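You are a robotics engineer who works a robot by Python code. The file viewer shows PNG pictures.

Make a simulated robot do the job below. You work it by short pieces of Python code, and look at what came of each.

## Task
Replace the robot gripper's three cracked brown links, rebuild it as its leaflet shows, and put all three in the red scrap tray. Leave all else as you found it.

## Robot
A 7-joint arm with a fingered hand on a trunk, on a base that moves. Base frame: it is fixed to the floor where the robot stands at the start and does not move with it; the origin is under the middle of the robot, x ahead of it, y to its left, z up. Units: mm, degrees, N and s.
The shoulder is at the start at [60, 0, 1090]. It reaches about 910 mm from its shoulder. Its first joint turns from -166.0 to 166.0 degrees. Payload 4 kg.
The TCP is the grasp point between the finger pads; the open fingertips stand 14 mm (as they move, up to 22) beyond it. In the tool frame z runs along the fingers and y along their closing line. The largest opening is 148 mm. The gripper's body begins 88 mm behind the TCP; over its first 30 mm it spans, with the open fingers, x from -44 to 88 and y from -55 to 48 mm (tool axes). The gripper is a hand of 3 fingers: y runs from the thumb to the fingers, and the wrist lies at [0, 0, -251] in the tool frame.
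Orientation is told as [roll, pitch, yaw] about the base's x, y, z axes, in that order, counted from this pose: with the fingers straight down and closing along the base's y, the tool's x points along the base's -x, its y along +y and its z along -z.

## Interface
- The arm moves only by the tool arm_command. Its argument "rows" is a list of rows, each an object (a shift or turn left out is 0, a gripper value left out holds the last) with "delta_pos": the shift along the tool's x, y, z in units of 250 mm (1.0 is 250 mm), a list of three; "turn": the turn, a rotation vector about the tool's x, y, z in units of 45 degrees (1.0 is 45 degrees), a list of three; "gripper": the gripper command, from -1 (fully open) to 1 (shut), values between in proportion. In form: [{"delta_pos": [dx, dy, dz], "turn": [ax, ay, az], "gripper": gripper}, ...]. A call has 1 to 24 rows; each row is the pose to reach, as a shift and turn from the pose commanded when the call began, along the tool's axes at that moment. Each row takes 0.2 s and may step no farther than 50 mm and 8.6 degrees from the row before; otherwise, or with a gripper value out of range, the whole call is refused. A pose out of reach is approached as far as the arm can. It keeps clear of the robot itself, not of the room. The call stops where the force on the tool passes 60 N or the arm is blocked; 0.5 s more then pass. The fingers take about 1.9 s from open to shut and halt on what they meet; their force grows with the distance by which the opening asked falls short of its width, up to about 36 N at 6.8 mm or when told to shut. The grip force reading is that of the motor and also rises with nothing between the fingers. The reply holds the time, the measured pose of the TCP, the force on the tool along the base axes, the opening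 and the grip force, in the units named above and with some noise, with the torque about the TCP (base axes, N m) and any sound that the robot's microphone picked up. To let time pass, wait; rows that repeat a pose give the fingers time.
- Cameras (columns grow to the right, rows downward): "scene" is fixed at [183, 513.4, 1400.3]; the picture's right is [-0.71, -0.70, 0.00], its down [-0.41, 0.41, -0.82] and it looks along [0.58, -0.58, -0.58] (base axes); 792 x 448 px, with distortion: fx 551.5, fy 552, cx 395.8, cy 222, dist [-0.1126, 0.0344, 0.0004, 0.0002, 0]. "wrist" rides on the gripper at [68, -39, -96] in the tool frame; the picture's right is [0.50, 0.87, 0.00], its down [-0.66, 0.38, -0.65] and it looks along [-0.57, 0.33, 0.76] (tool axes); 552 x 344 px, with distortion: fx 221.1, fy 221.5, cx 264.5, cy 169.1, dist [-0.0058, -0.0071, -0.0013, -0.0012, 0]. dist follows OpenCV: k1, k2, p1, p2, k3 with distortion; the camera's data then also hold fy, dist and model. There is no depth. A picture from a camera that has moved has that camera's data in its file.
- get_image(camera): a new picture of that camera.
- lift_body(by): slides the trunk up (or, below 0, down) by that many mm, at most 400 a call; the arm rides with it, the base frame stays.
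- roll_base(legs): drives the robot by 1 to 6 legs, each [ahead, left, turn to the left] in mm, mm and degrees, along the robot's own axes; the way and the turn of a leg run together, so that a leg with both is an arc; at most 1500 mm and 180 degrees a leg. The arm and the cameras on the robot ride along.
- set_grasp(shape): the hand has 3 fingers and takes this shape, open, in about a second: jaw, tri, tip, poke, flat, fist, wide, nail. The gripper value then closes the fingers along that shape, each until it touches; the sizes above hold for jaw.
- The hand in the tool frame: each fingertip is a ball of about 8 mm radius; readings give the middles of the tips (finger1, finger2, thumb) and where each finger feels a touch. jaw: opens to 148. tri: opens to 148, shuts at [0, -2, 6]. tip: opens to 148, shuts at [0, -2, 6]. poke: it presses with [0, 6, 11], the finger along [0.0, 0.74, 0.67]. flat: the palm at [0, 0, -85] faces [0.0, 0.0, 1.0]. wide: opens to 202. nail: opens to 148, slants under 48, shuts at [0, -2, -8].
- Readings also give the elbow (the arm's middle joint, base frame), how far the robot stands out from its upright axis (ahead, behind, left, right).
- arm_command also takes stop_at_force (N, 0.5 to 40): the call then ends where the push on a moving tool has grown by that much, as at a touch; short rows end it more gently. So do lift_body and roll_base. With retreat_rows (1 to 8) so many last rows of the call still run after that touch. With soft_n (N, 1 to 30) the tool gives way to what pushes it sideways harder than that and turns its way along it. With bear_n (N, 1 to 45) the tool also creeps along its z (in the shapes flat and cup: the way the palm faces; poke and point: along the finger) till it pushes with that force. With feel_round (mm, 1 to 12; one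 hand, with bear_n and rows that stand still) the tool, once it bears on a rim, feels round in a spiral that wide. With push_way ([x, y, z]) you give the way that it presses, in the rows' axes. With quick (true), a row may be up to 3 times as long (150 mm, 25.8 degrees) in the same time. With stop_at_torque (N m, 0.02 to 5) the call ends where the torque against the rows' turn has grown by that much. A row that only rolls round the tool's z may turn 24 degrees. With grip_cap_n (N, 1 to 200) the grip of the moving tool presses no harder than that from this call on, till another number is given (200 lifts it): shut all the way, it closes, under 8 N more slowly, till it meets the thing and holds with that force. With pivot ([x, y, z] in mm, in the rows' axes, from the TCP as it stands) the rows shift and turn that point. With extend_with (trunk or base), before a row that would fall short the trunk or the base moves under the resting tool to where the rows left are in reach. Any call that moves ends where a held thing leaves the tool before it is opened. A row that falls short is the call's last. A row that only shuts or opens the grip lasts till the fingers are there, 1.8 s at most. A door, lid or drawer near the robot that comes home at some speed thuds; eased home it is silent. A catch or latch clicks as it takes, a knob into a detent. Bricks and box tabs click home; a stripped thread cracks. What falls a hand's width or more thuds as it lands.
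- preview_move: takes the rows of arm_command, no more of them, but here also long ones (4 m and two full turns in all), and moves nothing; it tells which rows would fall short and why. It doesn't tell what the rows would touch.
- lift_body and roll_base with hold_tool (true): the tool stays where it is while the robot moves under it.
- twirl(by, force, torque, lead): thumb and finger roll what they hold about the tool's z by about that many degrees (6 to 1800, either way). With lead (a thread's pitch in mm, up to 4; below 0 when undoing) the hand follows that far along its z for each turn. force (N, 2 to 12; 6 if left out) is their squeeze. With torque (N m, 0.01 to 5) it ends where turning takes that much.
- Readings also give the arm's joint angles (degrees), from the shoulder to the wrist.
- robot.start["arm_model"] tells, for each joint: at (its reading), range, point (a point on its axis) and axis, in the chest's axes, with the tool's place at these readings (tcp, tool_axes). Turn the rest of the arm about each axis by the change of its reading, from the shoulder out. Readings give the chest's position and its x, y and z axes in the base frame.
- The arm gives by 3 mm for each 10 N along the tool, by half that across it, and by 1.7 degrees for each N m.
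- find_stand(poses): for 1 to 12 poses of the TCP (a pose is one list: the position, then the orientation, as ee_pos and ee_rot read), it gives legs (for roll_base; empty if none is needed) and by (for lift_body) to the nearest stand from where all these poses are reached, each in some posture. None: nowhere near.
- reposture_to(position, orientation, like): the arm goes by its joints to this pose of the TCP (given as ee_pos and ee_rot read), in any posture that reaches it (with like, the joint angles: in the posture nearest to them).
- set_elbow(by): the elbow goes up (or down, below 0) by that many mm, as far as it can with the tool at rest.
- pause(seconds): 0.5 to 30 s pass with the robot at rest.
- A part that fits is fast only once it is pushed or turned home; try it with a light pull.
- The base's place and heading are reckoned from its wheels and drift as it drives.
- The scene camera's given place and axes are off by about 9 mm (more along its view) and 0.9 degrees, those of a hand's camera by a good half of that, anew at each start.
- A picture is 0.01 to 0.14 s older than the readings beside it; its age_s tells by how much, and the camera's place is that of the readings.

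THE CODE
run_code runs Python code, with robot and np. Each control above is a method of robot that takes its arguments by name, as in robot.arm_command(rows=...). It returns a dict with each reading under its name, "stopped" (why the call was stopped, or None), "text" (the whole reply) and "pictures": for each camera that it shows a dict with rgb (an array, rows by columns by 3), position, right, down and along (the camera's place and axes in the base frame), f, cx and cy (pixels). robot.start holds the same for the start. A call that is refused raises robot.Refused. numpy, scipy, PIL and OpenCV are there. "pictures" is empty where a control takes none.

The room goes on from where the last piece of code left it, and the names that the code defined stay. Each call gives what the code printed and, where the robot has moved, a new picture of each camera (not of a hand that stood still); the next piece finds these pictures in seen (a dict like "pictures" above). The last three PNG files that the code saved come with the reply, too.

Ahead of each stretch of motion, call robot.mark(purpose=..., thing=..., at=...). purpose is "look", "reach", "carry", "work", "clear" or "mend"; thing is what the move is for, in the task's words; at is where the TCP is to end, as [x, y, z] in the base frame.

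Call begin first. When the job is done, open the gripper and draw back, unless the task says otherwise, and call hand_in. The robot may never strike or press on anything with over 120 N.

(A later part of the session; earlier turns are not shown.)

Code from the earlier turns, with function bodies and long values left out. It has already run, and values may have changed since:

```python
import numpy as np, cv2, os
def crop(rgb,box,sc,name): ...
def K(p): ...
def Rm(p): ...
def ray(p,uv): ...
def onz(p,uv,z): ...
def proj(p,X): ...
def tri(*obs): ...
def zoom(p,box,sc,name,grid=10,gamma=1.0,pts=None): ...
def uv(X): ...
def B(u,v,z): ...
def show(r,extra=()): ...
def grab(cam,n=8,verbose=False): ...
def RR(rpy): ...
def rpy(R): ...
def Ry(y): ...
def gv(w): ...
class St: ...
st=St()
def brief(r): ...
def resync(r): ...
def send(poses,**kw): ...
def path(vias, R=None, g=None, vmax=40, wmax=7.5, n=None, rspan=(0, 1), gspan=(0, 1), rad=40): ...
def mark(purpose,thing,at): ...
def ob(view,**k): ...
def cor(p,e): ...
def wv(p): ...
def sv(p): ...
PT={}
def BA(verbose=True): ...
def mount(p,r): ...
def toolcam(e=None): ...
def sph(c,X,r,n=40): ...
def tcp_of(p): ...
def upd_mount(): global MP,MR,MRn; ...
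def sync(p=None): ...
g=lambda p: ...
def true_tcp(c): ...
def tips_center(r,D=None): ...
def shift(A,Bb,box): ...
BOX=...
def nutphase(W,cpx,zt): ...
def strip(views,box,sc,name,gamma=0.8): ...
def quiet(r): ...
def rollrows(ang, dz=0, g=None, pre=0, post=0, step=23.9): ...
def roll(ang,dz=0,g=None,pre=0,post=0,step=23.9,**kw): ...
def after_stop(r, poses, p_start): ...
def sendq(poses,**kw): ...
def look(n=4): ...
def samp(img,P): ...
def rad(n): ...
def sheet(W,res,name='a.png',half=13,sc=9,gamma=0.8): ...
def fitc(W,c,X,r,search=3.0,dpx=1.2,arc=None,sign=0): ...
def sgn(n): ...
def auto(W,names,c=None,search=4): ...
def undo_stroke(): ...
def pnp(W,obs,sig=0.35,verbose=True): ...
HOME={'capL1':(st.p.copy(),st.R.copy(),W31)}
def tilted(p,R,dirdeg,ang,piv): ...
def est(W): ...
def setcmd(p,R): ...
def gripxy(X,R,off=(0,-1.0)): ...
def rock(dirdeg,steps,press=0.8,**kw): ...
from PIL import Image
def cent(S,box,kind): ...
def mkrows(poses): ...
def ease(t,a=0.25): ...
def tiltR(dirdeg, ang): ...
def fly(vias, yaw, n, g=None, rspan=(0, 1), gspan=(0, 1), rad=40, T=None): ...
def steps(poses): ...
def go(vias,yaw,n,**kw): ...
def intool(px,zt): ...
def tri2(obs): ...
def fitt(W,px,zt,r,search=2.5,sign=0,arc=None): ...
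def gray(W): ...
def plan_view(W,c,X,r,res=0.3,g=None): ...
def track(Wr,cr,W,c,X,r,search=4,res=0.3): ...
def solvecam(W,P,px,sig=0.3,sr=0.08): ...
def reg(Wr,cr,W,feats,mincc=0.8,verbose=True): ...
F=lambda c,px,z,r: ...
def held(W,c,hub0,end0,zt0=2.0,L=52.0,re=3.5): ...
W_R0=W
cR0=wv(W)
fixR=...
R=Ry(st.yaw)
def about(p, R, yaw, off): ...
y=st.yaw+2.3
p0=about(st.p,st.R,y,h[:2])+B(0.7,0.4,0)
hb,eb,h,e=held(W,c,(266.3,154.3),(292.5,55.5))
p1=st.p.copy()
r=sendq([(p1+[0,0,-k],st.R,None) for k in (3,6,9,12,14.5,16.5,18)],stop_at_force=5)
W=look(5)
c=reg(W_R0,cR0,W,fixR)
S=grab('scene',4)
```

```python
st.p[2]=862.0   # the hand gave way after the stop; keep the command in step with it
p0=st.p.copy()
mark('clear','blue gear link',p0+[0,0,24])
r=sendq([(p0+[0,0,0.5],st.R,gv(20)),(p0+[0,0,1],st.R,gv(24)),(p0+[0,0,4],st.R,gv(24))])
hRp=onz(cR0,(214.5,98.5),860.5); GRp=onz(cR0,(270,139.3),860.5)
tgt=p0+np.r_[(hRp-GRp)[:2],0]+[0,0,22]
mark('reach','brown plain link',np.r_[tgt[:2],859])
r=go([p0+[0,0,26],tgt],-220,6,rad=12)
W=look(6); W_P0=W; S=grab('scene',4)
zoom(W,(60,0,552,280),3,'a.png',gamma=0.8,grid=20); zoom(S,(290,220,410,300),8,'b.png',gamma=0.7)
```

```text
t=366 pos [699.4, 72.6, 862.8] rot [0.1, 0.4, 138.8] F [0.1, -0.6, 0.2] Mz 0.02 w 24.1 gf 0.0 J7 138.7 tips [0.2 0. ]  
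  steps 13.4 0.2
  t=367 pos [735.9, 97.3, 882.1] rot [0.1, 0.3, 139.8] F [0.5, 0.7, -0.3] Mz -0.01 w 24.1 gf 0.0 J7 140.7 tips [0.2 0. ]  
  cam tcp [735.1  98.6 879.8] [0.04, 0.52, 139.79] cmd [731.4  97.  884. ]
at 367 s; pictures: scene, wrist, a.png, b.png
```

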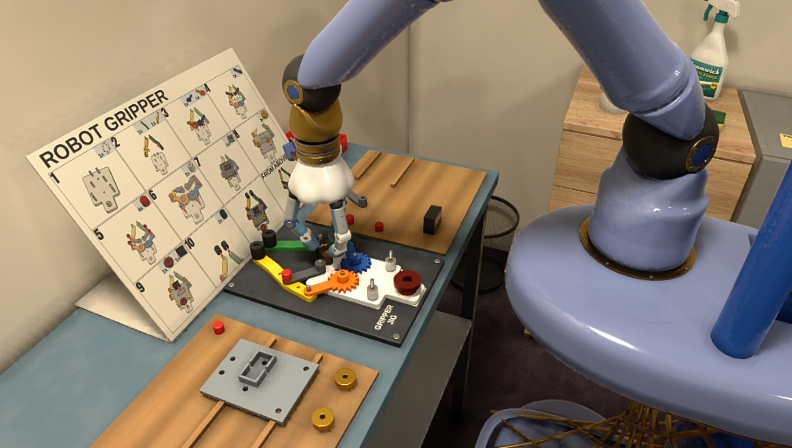

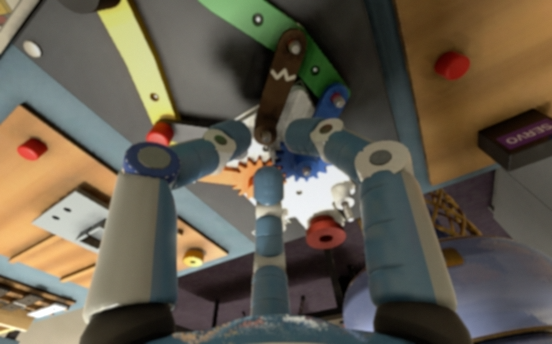

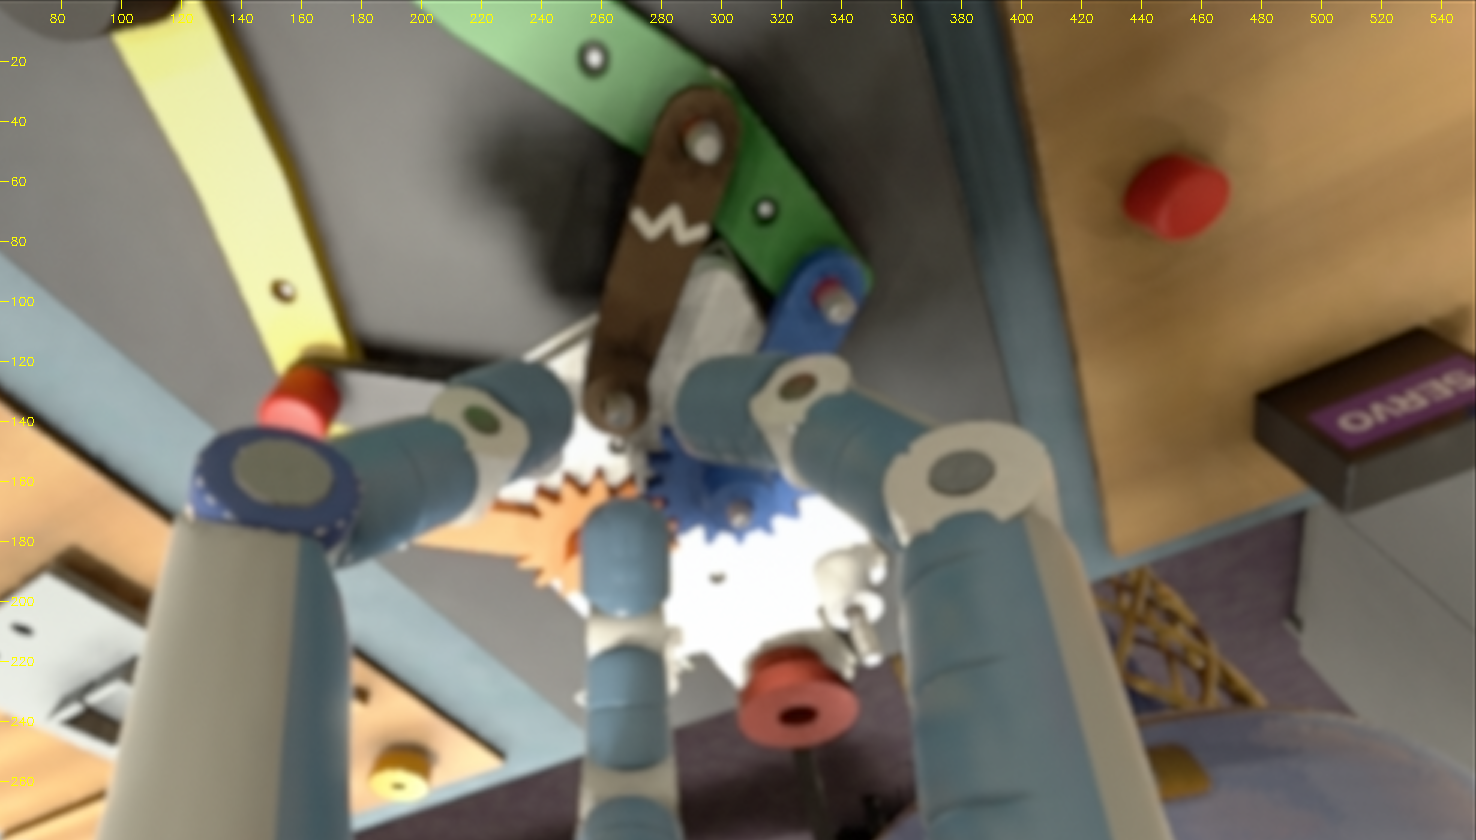

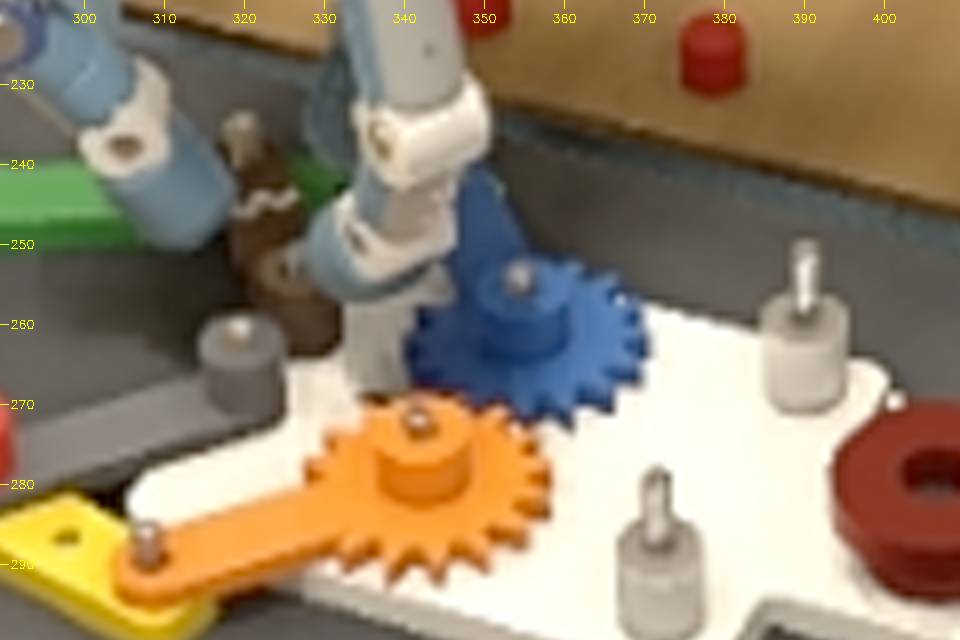

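```python
fx={k:fixR[k] for k in ('yh','gh','knob','servo','crack')}; fx['bcorner']=F(cR0,(423,157),826,10)
cP0=reg(W_R0,cR0,W_P0,fx); p,R=true_tcp(cP0)
zoom(W,(235,105,305,165),10,'t1.png',gamma=0.5); zoom(W,(260,15,330,75),10,'t2.png',gamma=0.5)
Image.fromarray(np.hstack([np.array(Image.open('t1.png')),np.array(Image.open('t2.png'))])).save('a.png')
hp=onz(cP0,(266,137),860.5); print(uv(hp),R.T@(hp-p),uv(onz(cP0,(295,48.5),853)),uv(onz(cP0,(338.5,102),853)),uv(onz(cP0,(306,171),860.5)))
```

```text
reg [('yh', 0.99, [0.2, -0.2]), ('knob', 0.98, [0.1, 0.3]), ('servo', 0.94, [-0.3, 1.4]), ('crack', 0.95, [-0.2, -0.3]), ('bcorner', 0.86, [0.4, 0.0])] tcp [735.23, 97.96, 880.92]
[ 719.2 -183.8  860.5] [-0.5 -1.2 20.4] [ 753.4 -223.6  853. ] [ 712.2 -232.7  853. ] [ 678.1 -193.   860.5]
at 367 s; pictures: t1.png, t2.png, a.png
```

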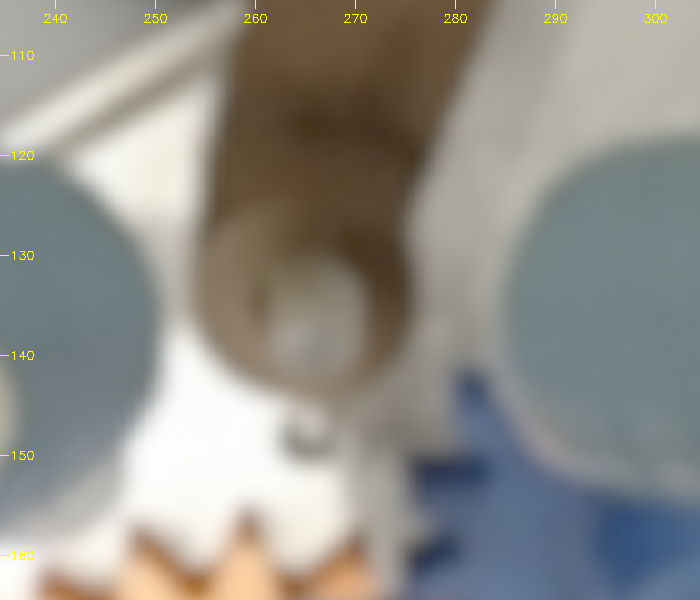

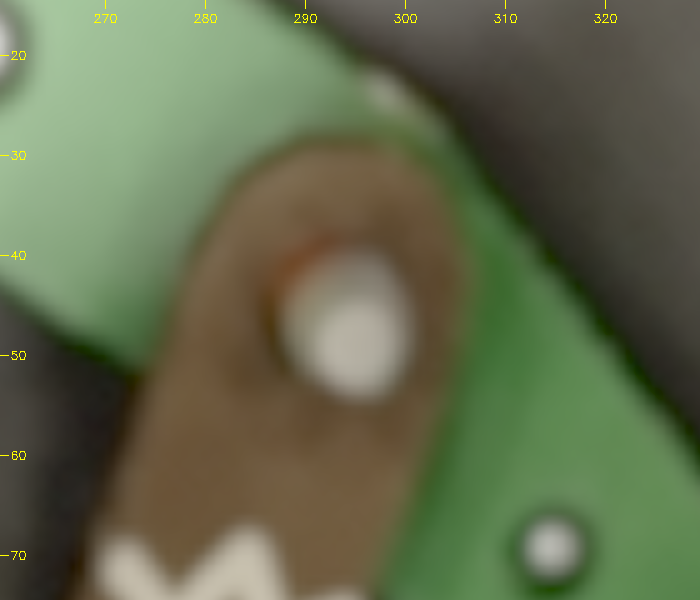

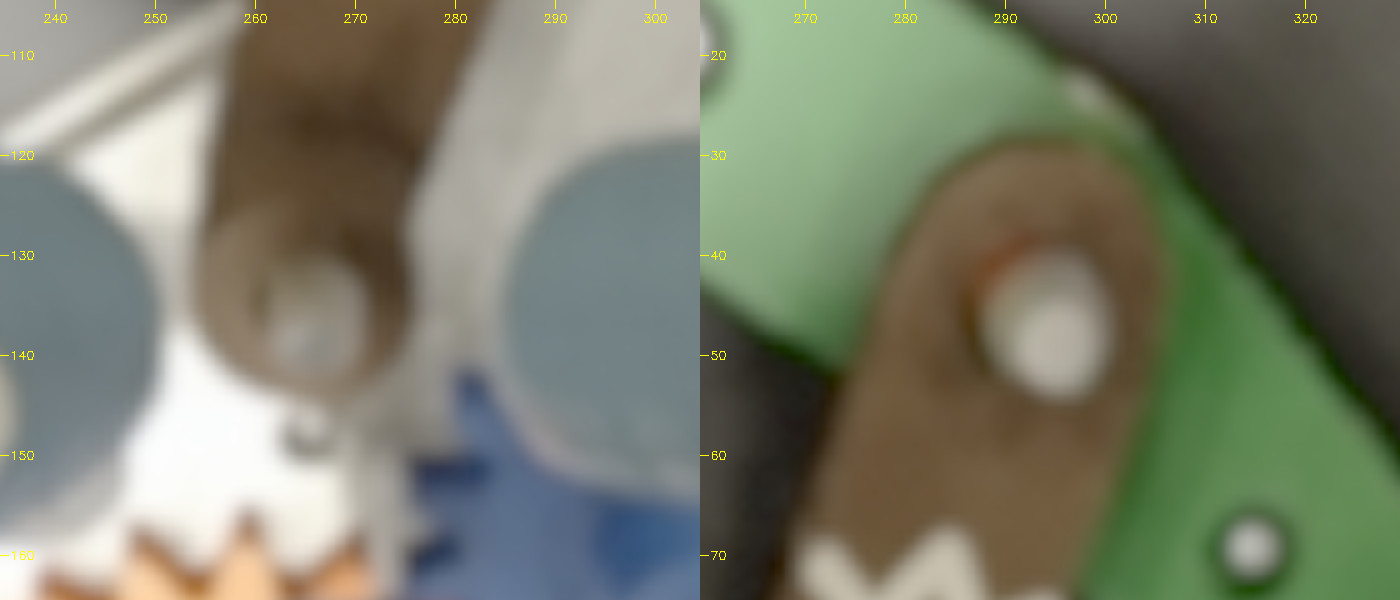

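```python
h=intool((265,134.3),23.3); print(h)
d=st.R@np.array([h[0]+0.4,h[1]+1.4,0]); d[2]=0
tgt=st.p+d+[0,0,-21.0]
r=sendq(path([tgt+[0,0,10],tgt],n=4,rad=8),stop_at_force=1.5)
W=look(5); W_P1=W
fixP={'yh':F(cP0,(154,96.5),838.8,6),'gh':F(cP0,(257.5,19.5),838.8,6),'gh2':F(cP0,(314.5,69.5),838.8,5),'knob':F(cP0,(325.5,237),859,12),'bcorner':F(cP0,(431,184),826,10),'servo':F(cP0,(506,150),860,8),'capR2':F(cP0,(455,68),838.9,10),'scr':F(cP0,(32,49),832.2,7),'blue':F(cP0,(337,98),845,7),'bh':F(cP0,(298.5,192),838.8,4),'capL1':F(cP0,(30,152),840,9)}
cP1=reg(W_P0,cP0,W,fixP)
p,R=true_tcp(cP1); hP=onz(cP0,(265,134.3),857.6); print(R.T@(hP-p),r.get('touch'))
zoom(W,(190,10,350,200),5,'a.png',gamma=0.5,grid=20,pts=proj(cP1,[hP]))
```

```text
[-0.7 -1.8 23.3]
  t=369 pos [733.4, 99.4, 858.2] rot [0.0, 0.4, 139.8] F [0.4, -0.5, 0.3] Mz -0.01 w 24.1 gf 0.1 J7 139.3 tips [0.2 0. ]  
  cam tcp [734.2  98.6 858.4] [0.11, 0.44, 139.79] cmd [731.5  97.5 863. ]
  reg [('yh', 1.0, [0.2, -0.1]), ('gh', 0.99, [-0.0, 0.0]), ('gh2', 0.92, [0.2, -0.1]), ('knob', 1.0, [-0.1, -0.5]), ('bcorner', 0.97, [-0.4, 0.4]), ('servo', 0.96, [1.1, 0.8]), ('capR2', 0.99, [-0.2, -0.1]), ('bh', 0.99, [-0.1, -0.2]), ('capL1', 0.91, [-0.1, 0.2])] tcp [734.9, 99.08, 859.77]
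[ 0.6 -1.1  2.2] None
at 369 s; pictures: scene, wrist, a.png
```

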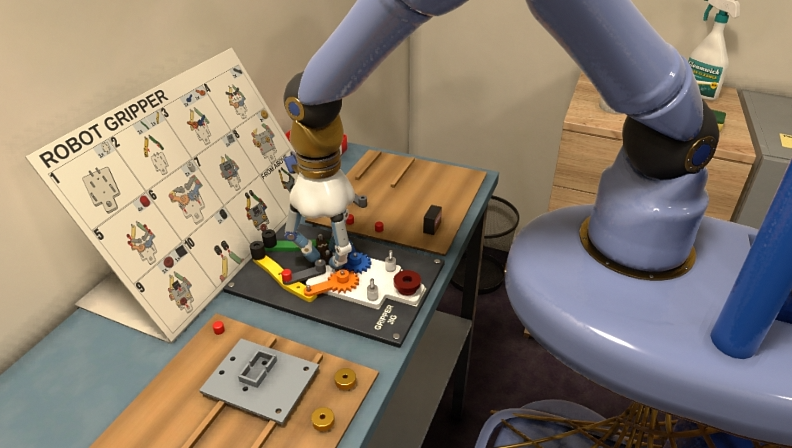

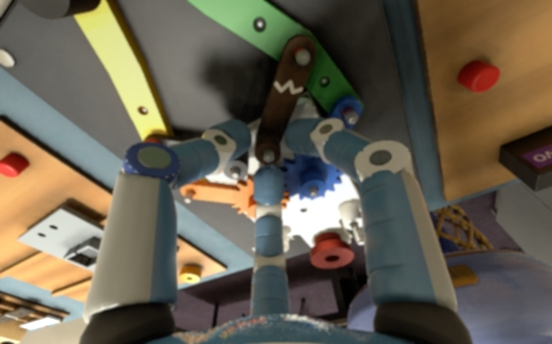

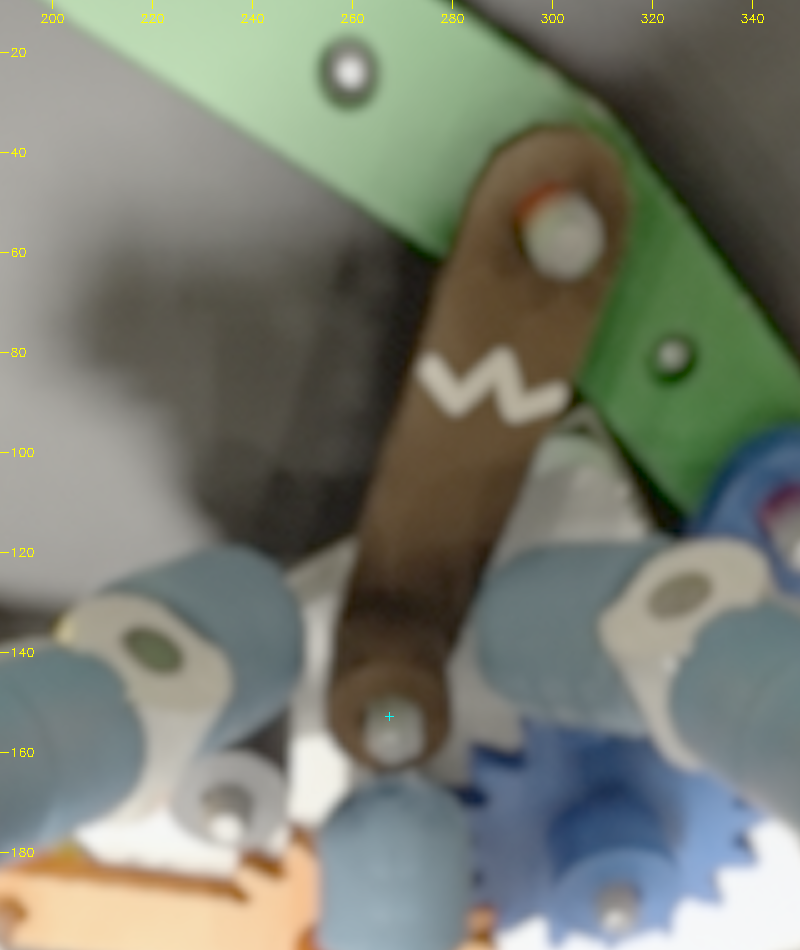

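```python
S_a=grab('scene',6)
p0=st.p+st.R@np.array([0.9,0.3,0])+[0,0,-0.6]
r=sendq([(p0,st.R,gv(20)),(p0,st.R,1.0),(p0,st.R,1.0)],grip_cap_n=4.5)
print(r.get('touch'),r['fingertips'])
HOME['P']=(st.p.copy(),st.R.copy()); W_P2=look(3)
mark('carry','brown plain link',B(950,-440,850))
r=sendq([(p0+[0,0,k],st.R,None) for k in (1.5,4,7,8)],stop_at_force=3)
W=look(3); S=grab('scene',6)
BOX['green3']=(262,228,296,252)
print({k:shift(S_a,S,BOX[k]) for k in ('orange','green3','capL2','knob')})
zoom(W,(190,10,350,200),5,'a.png',gamma=0.6,grid=20); zoom(S,(240,200,420,320),6,'b.png',gamma=0.7)
```

```text
t=370 pos [734.4, 97.8, 859.1] rot [0.0, 0.4, 139.8] F [0.47, -0.04, 1.14] Mz 0.0 w 12.5 gf 4.3 J7 139.1 tips [ 1.4 -0.3]  
[[7.6, 3.5, 5.1], [-6.5, 2.5, 6.2], [-0.9, -8.7, 5.9]] [[12.3, 7.9, 5.2], [-10.4, 6.7, 4.6], [-0.5, -13.9, 5.3]]
  cam tcp [734.9  97.1 859.3] [0.05, 0.53, 139.84] cmd [732.   96.7 862.4]
  t=371 pos [733.7, 96.5, 866.6] rot [0.0, 0.3, 139.8] F [2.2, 0.0, -0.4] Mz -0.02 w 13.6 gf 3.9 J7 139.6 tips [ 0.7 -0.6]  
  cam tcp [734.6  97.2 866.7] [-0.11, 0.5, 139.75] cmd [732.   96.7 870.4]
{'orange': [-0.0, -0.08, 1.0], 'green3': [0.13, -0.05, 0.92], 'capL2': [0.01, -0.03, 1.0], 'knob': [-0.01, 0.02, 1.0]}
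at 371 s; pictures: scene, wrist, a.png, b.png
```

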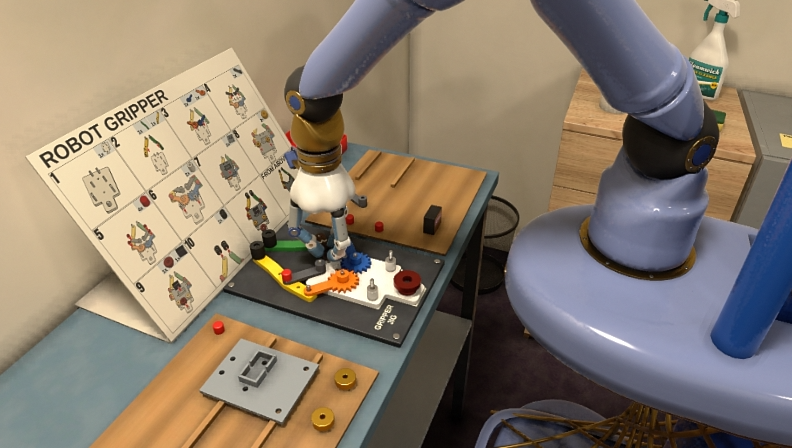

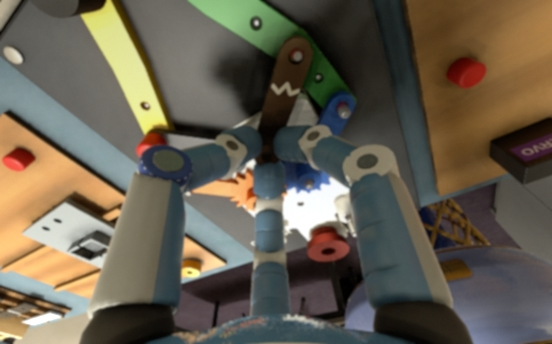

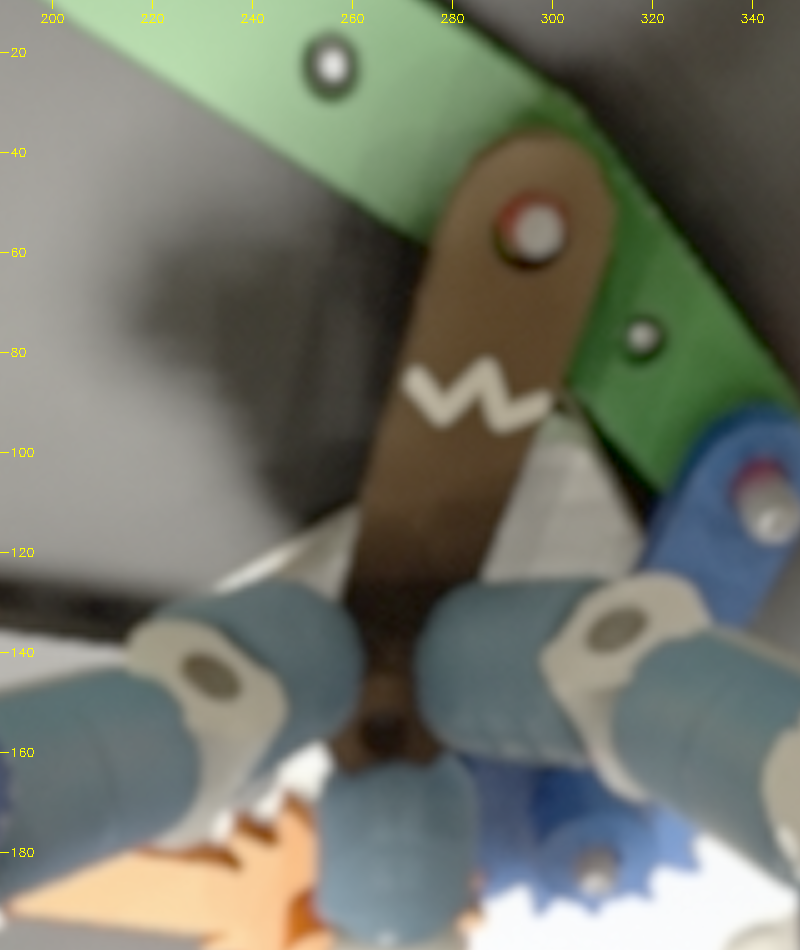

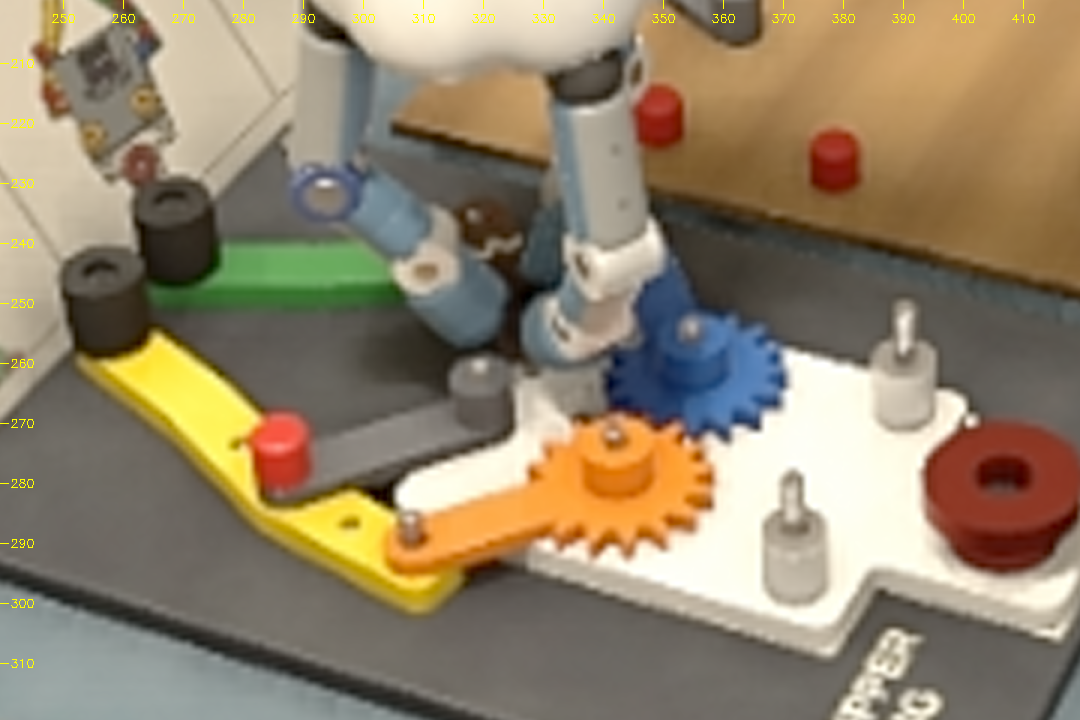

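```python
p0=p0+[0.8,0,0]
r=sendq([(p0+[0,0,k],st.R,None) for k in (11,16,22,28,32)],stop_at_force=3)
W=look(5); W_P3=W; S=grab('scene',4)
print({k:shift(S_a,S,BOX[k]) for k in ('orange','green3','capL2','knob')})
zoom(W,(190,10,350,200),5,'a.png',gamma=0.6,grid=20)
for lean in (5,8,11):
    tg=B(950,-476,853)
    ps=fly([st.p+[0,0,25],B(800,-445,925),tg+[0,0,66],tg],-240,17,T=tiltR(-10,lean),rspan=(0.15,0.85),rad=35)
    print(lean,steps(ps),robot.preview_move(rows=mkrows(ps))['text'])
```

```text
t=372 pos [735.6, 98.2, 890.7] rot [0.0, 0.4, 139.8] F [-0.1, 0.0, 0.5] Mz 0.01 w 13.4 gf 4.2 J7 141.2 tips [-0.  -0.5]  
  cam tcp [734.7  97.2 890.5] [-0.07, 0.5, 139.93] cmd [732.8  96.7 894.4]
{'orange': [-0.04, -0.13, 1.0], 'green3': [-0.09, 0.1, 0.91], 'capL2': [-0.02, -0.01, 1.0], 'knob': [-0.02, 0.0, 1.0]}
5 (np.float64(38.605390115529964), np.float64(2.309854435204488)) would fall short: row 14, 15, 16, 17 (row 14: the arm is stretched; short by 17.0 mm and 0.0 degrees; no clear posture reaches the last pose from here; it does with the base 100.0 mm ahead and 0.0 to the left; it does with the tool turned by [7.0, -13.0, 0.0] degrees about the base axes; with extend_with the robot looks for a place from which the rows are in reach)
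fingertips at the last pose, as now bent (base frame): [[1062.0, -98.0, 847.0], [1052.0, -80.0, 848.0], [1073.0, -79.0, 849.0]]
8 (np.float64(38.605390115529964), np.float64(2.4134980227992693)) every row is in reach
fingertips at the last pose, as now bent (base frame): [[1062.0, -98.0, 847.0], [1052.0, -80.0, 847.0], [1073.0, -79.0, 849.0]]
11 (np.float64(38.605390115529964), np.float64(2.5574326649034034)) every row is in reach
fingertips at the last pose, as now bent (base frame): [[1063.0, -98.0, 847.0], [1052.0, -80.0, 847.0], [1073.0, -79.0, 850.0]]
at 372 s; pictures: scene, wrist, a.png
```

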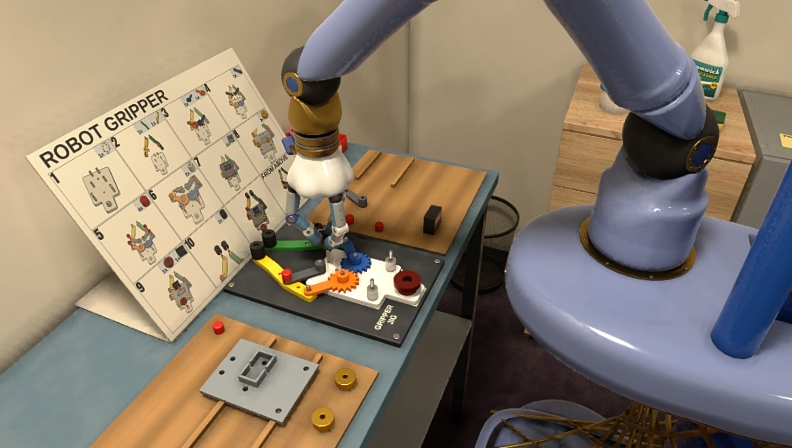

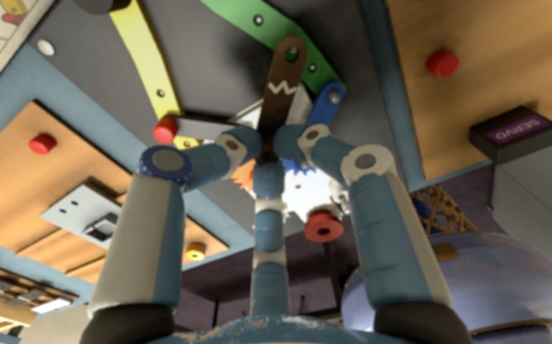

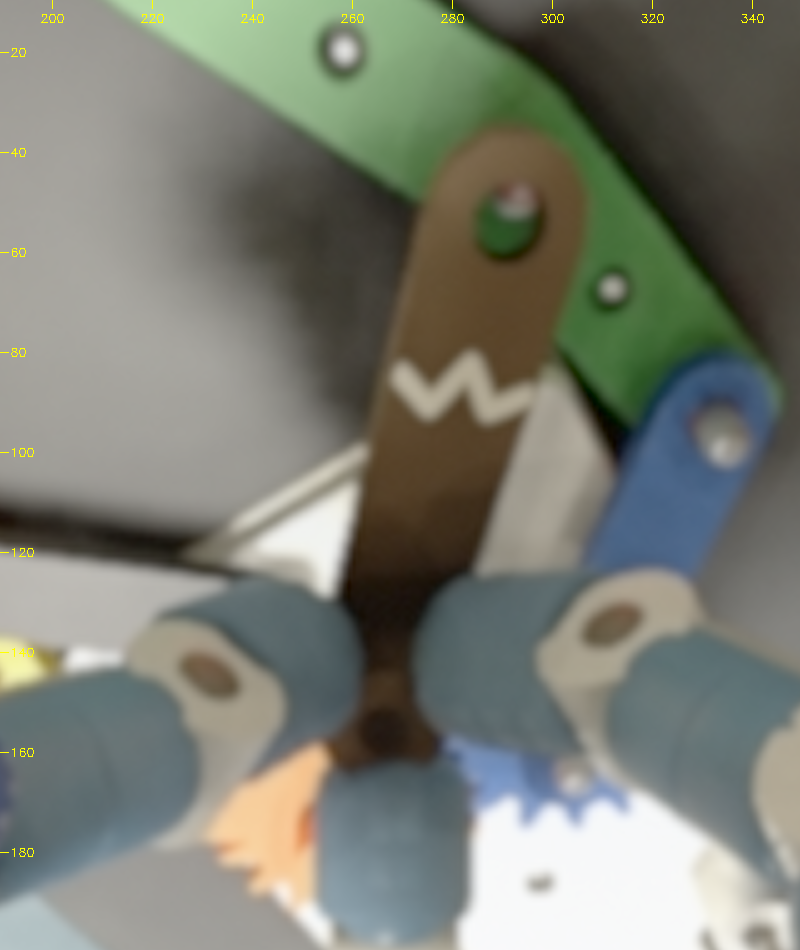

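```python
tg=B(947,-477,856)
mark('carry','brown plain link',tg)
r=go([st.p+[0,0,25],B(800,-445,925),tg+[0,0,62],tg+[0,0,26]],-240,17,T=tiltR(-10,10),rspan=(0.15,0.8),rad=35)
W=look(3); S=grab('scene',3); c=wv(W); p=est(W)[0]
a=np.radians(-68); 
zoom(W,(60,0,480,260),3,'a.png',gamma=0.6,grid=50,pts=proj(c,[np.r_[p[:2],831],np.r_[p[:2],831]+B(52*np.cos(a),52*np.sin(a),0)])); zoom(S,(260,90,390,190),8,'b.png')
print(uv(p))
```

```text
steps 36.3 2.7
  t=376 pos [1058.7, -87.7, 880.6] rot [-9.8, 3.5, 119.6] F [0.8, -0.1, 0.0] Mz 0.0 w 12.6 gf 3.1 J7 144.1 tips [-0.4 -1. ]  
  cam tcp [1060.4  -87.5  880.7] [-9.79, 3.5, 119.47] cmd [1056.7  -87.5  882. ]
[ 949.6 -478.1  880.6]
at 376 s; pictures: scene, wrist, a.png, b.png
```

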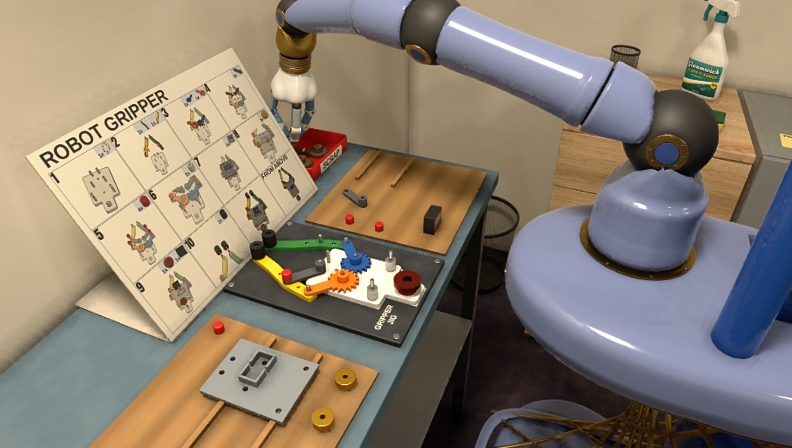

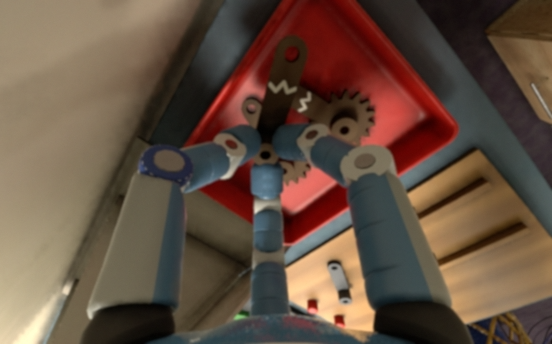

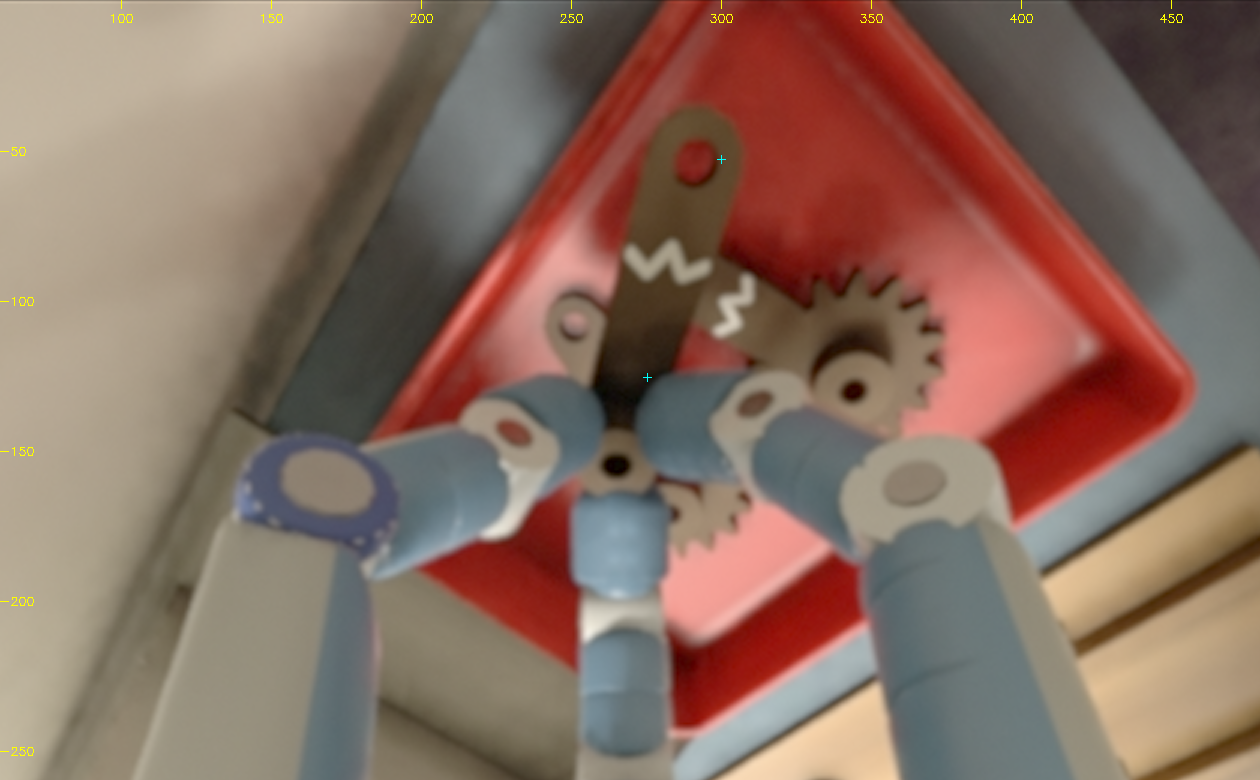

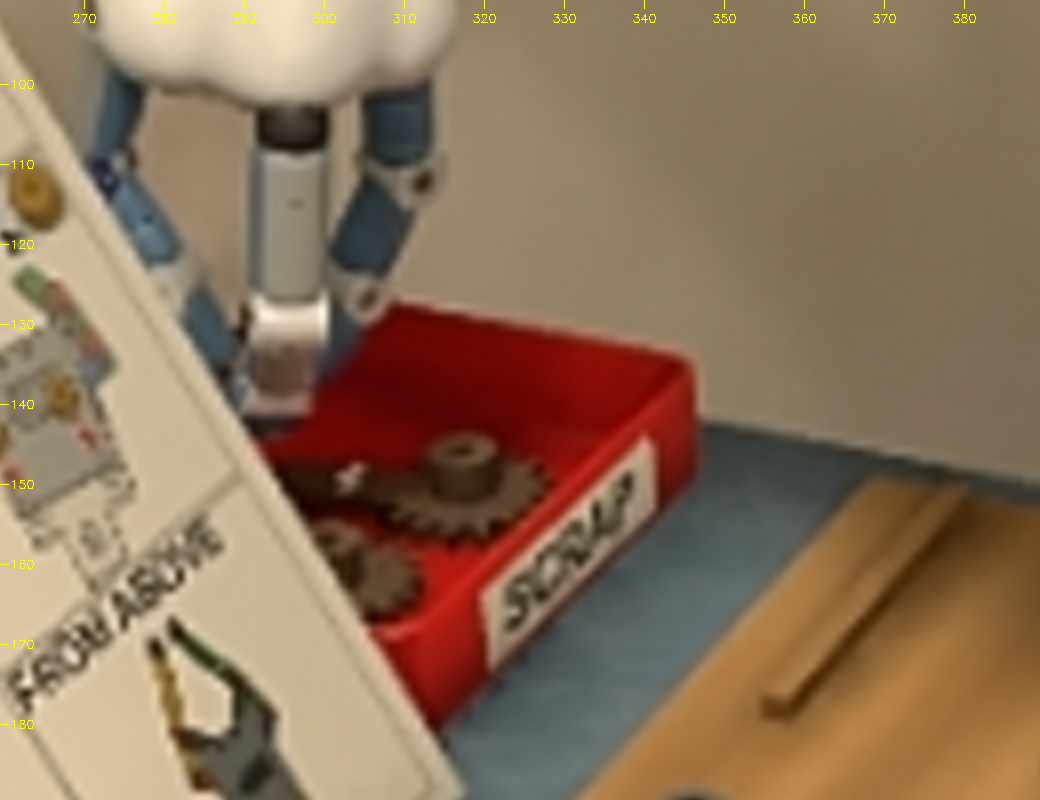

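```python
tg=B(945,-476,858)
r=sendq(path([tg],n=3))
r=sendq([(tg+[0,0,-k],st.R,None) for k in (2.5,5,7.5)],stop_at_force=1.2)
p0=st.p.copy(); up=-st.R[:,2]
mark('clear','brown plain link',p0+[0,0,45])
r=sendq([(p0+[0,0,1],st.R,gv(16)),(p0+[0,0,1],st.R,gv(20)),(p0+[0,0,1.5],st.R,gv(24)),(p0+up*5,st.R,gv(24)),(p0+up*16,st.R,gv(24))])
W=look(2); zoom(W,(60,0,480,260),3,'a.png',gamma=0.6,grid=50)
yg=-220+(-29.6+49.3)
R=Ry(yg); tgt=np.r_[gripxy(PT['grey'],R),869.0]
ps=fly([st.p+up*45,B(800,-445,908),tgt+[0,0,34],tgt],yg,14,rad=30,rspan=(0.25,0.85)); print(steps(ps),robot.preview_move(rows=mkrows(ps))['text'])
```

```text
t=377 pos [1055.7, -88.4, 856.3] rot [-9.8, 3.5, 119.5] F [0.0, 0.7, 0.7] Mz -0.07 w 12.5 gf 4.0 J7 142.9 tips [ 0.  -0.5]  
  t=379 pos [1058.3, -86.1, 851.9] rot [-9.7, 3.6, 119.5] F [0.5, 0.1, 0.7] Mz -0.01 w 12.4 gf 3.8 J7 143.2 tips [ 0.  -0.5]  stopped in row 3: the force on the tool changed by as much as was asked; the commanded pose now lies on the ro
  t=381 pos [1053.7, -86.7, 867.3] rot [-9.7, 3.6, 119.5] F [0.1, 0.4, 0.0] Mz 0.01 w 24.1 gf 0.0 J7 142.4 tips [ 0.3 -0.7]  
  cam tcp [1053.4  -87.4  867.6] [-9.78, 3.52, 119.52] cmd [1051.8  -87.9  867.7]
(np.float64(28.521150046408284), np.float64(6.498229647074479)) every row is in reach
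fingertips at the last pose, as now bent (base frame): [[837.0, -74.0, 861.0], [806.0, -62.0, 861.0], [832.0, -40.0, 861.0]]
at 381 s; pictures: scene, wrist, a.png
```

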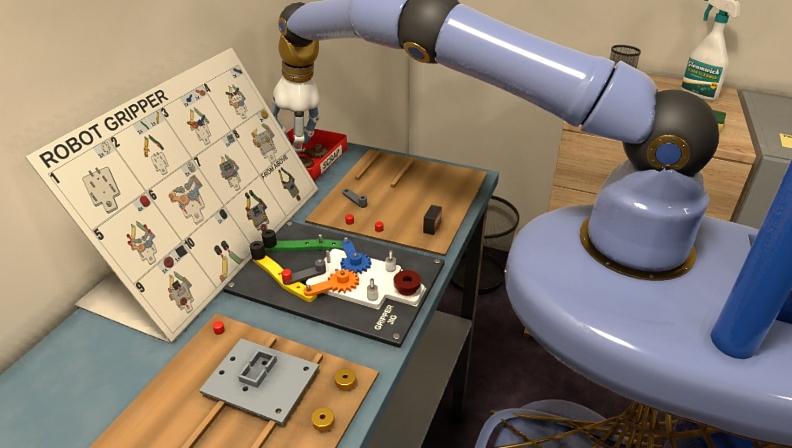

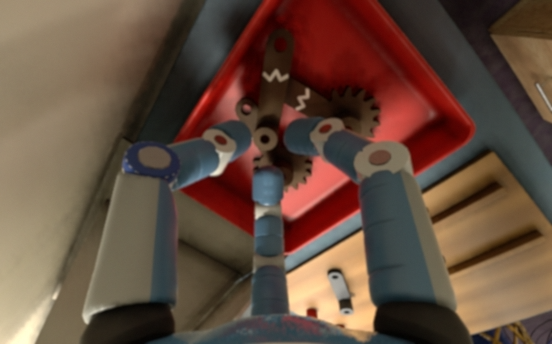

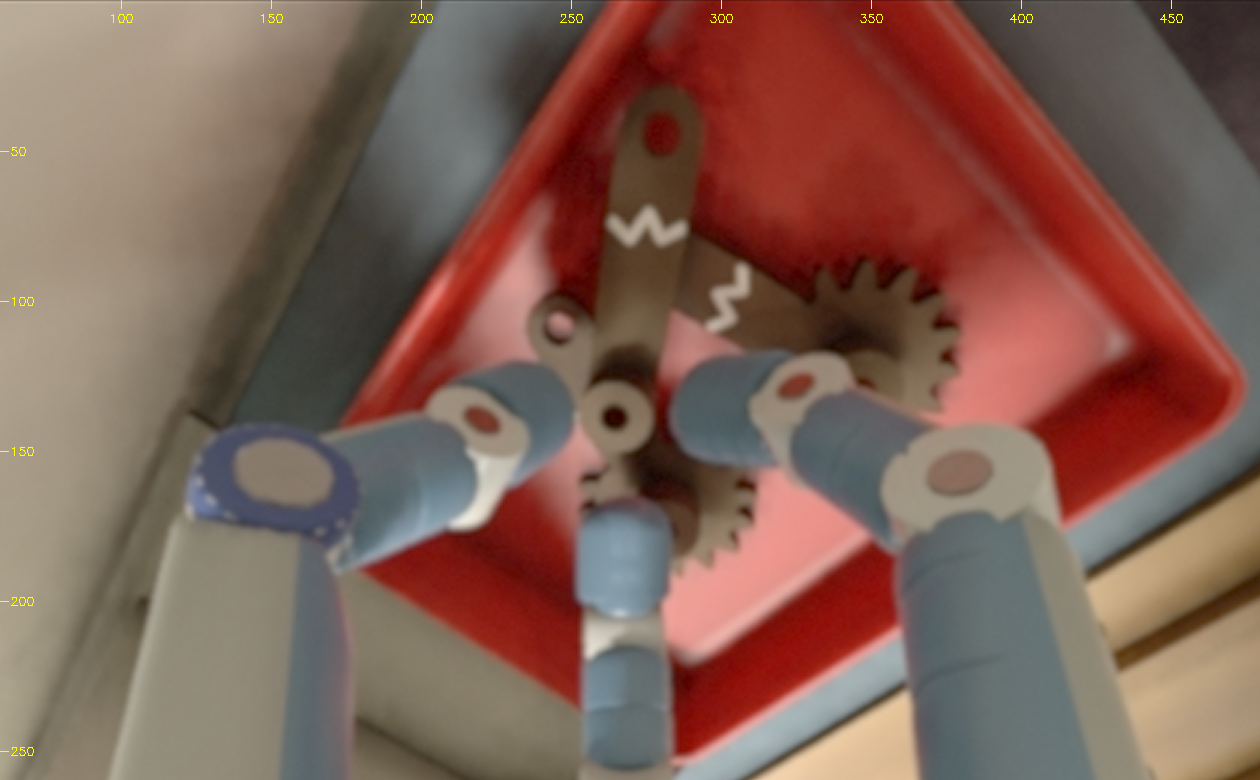

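```python
mark('reach','grey spare link',np.r_[tgt[:2],846])
r=sendq(ps); st.yaw=yg
W=look(5); W_G0=W
c=wv(W)
zoom(W,(190,10,350,200),5,'a.png',gamma=0.7,grid=20,pts=proj(c,[PT['grey'],PT['greyE']]))
print(proj(c,[PT['grey'],PT['greyE']]))
```

```text
t=384 pos [823.2, -57.0, 866.0] rot [0.1, 0.3, 159.5] F [0.4, 0.1, 0.1] Mz 0.01 w 24.1 gf 0.1 J7 102.1 tips [ 0.3 -0.7]  
  cam tcp [824.  -56.2 866.1] [0.27, 0.31, 159.48] cmd [822.7 -59.  869. ]
[[270.3 137.8]
 [299.1  48.5]]
at 384 s; pictures: scene, wrist, a.png
```

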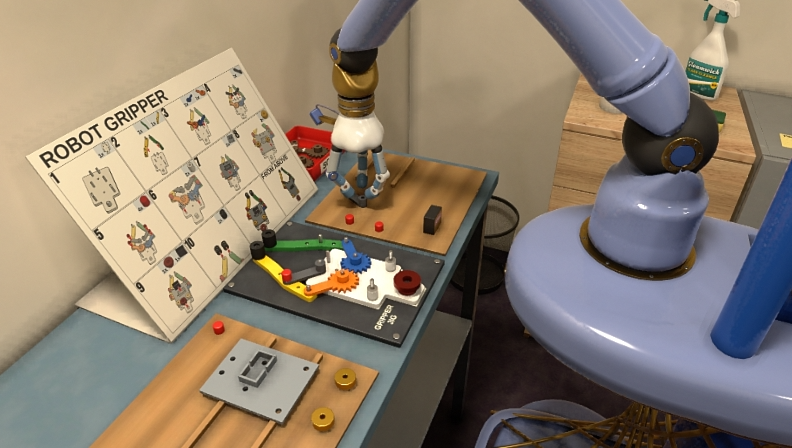

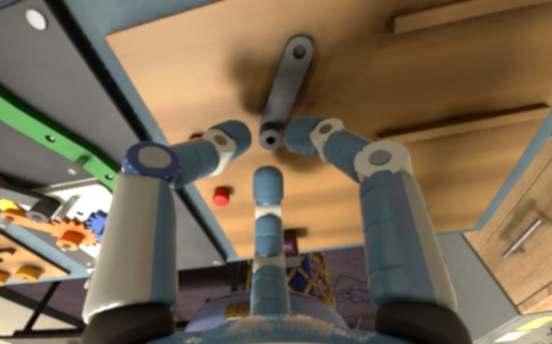

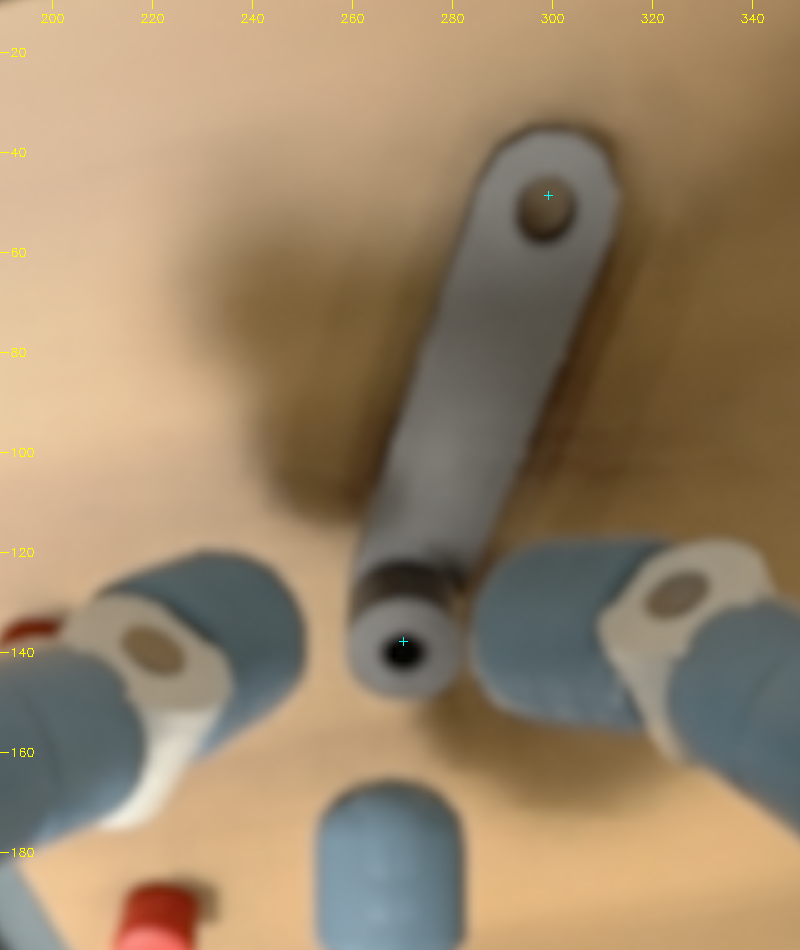

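```python
hb,eb,h,e=held(W,wv(W),(270.4,140),(298.7,51.3),zt0=21)
d=st.R@np.array([h[0]+0.3,h[1]+1.4,0]); d[2]=0
tgt=st.p+d+[0,0,-(h[2]-1.8)]
print(tgt-st.p)
r=sendq(path([tgt+[0,0,10],tgt],n=4,rad=8),stop_at_force=1.5)
W=look(3); W_G1=W
zoom(W,(190,10,350,200),5,'a.png',gamma=0.7,grid=20)
print(r.get('touch'))
```

```text
held px [270.3 140.1] [298.9  51.6] zt 20.0 hub [-1.   2.4 20. ] end [49.7 -9.2 32.6] dir -12.93
[ -2.   -3.3 -18.2]
  t=385 pos [823.8, -62.5, 849.5] rot [0.1, 0.3, 159.5] F [1.5, 0.1, -0.2] Mz -0.03 w 24.1 gf 0.1 J7 100.6 tips [ 0.3 -0.7]  
  cam tcp [823.2 -62.2 850. ] [0.21, 0.31, 159.47] cmd [820.7 -62.4 850.8]
None
at 385 s; pictures: scene, wrist, a.png
```

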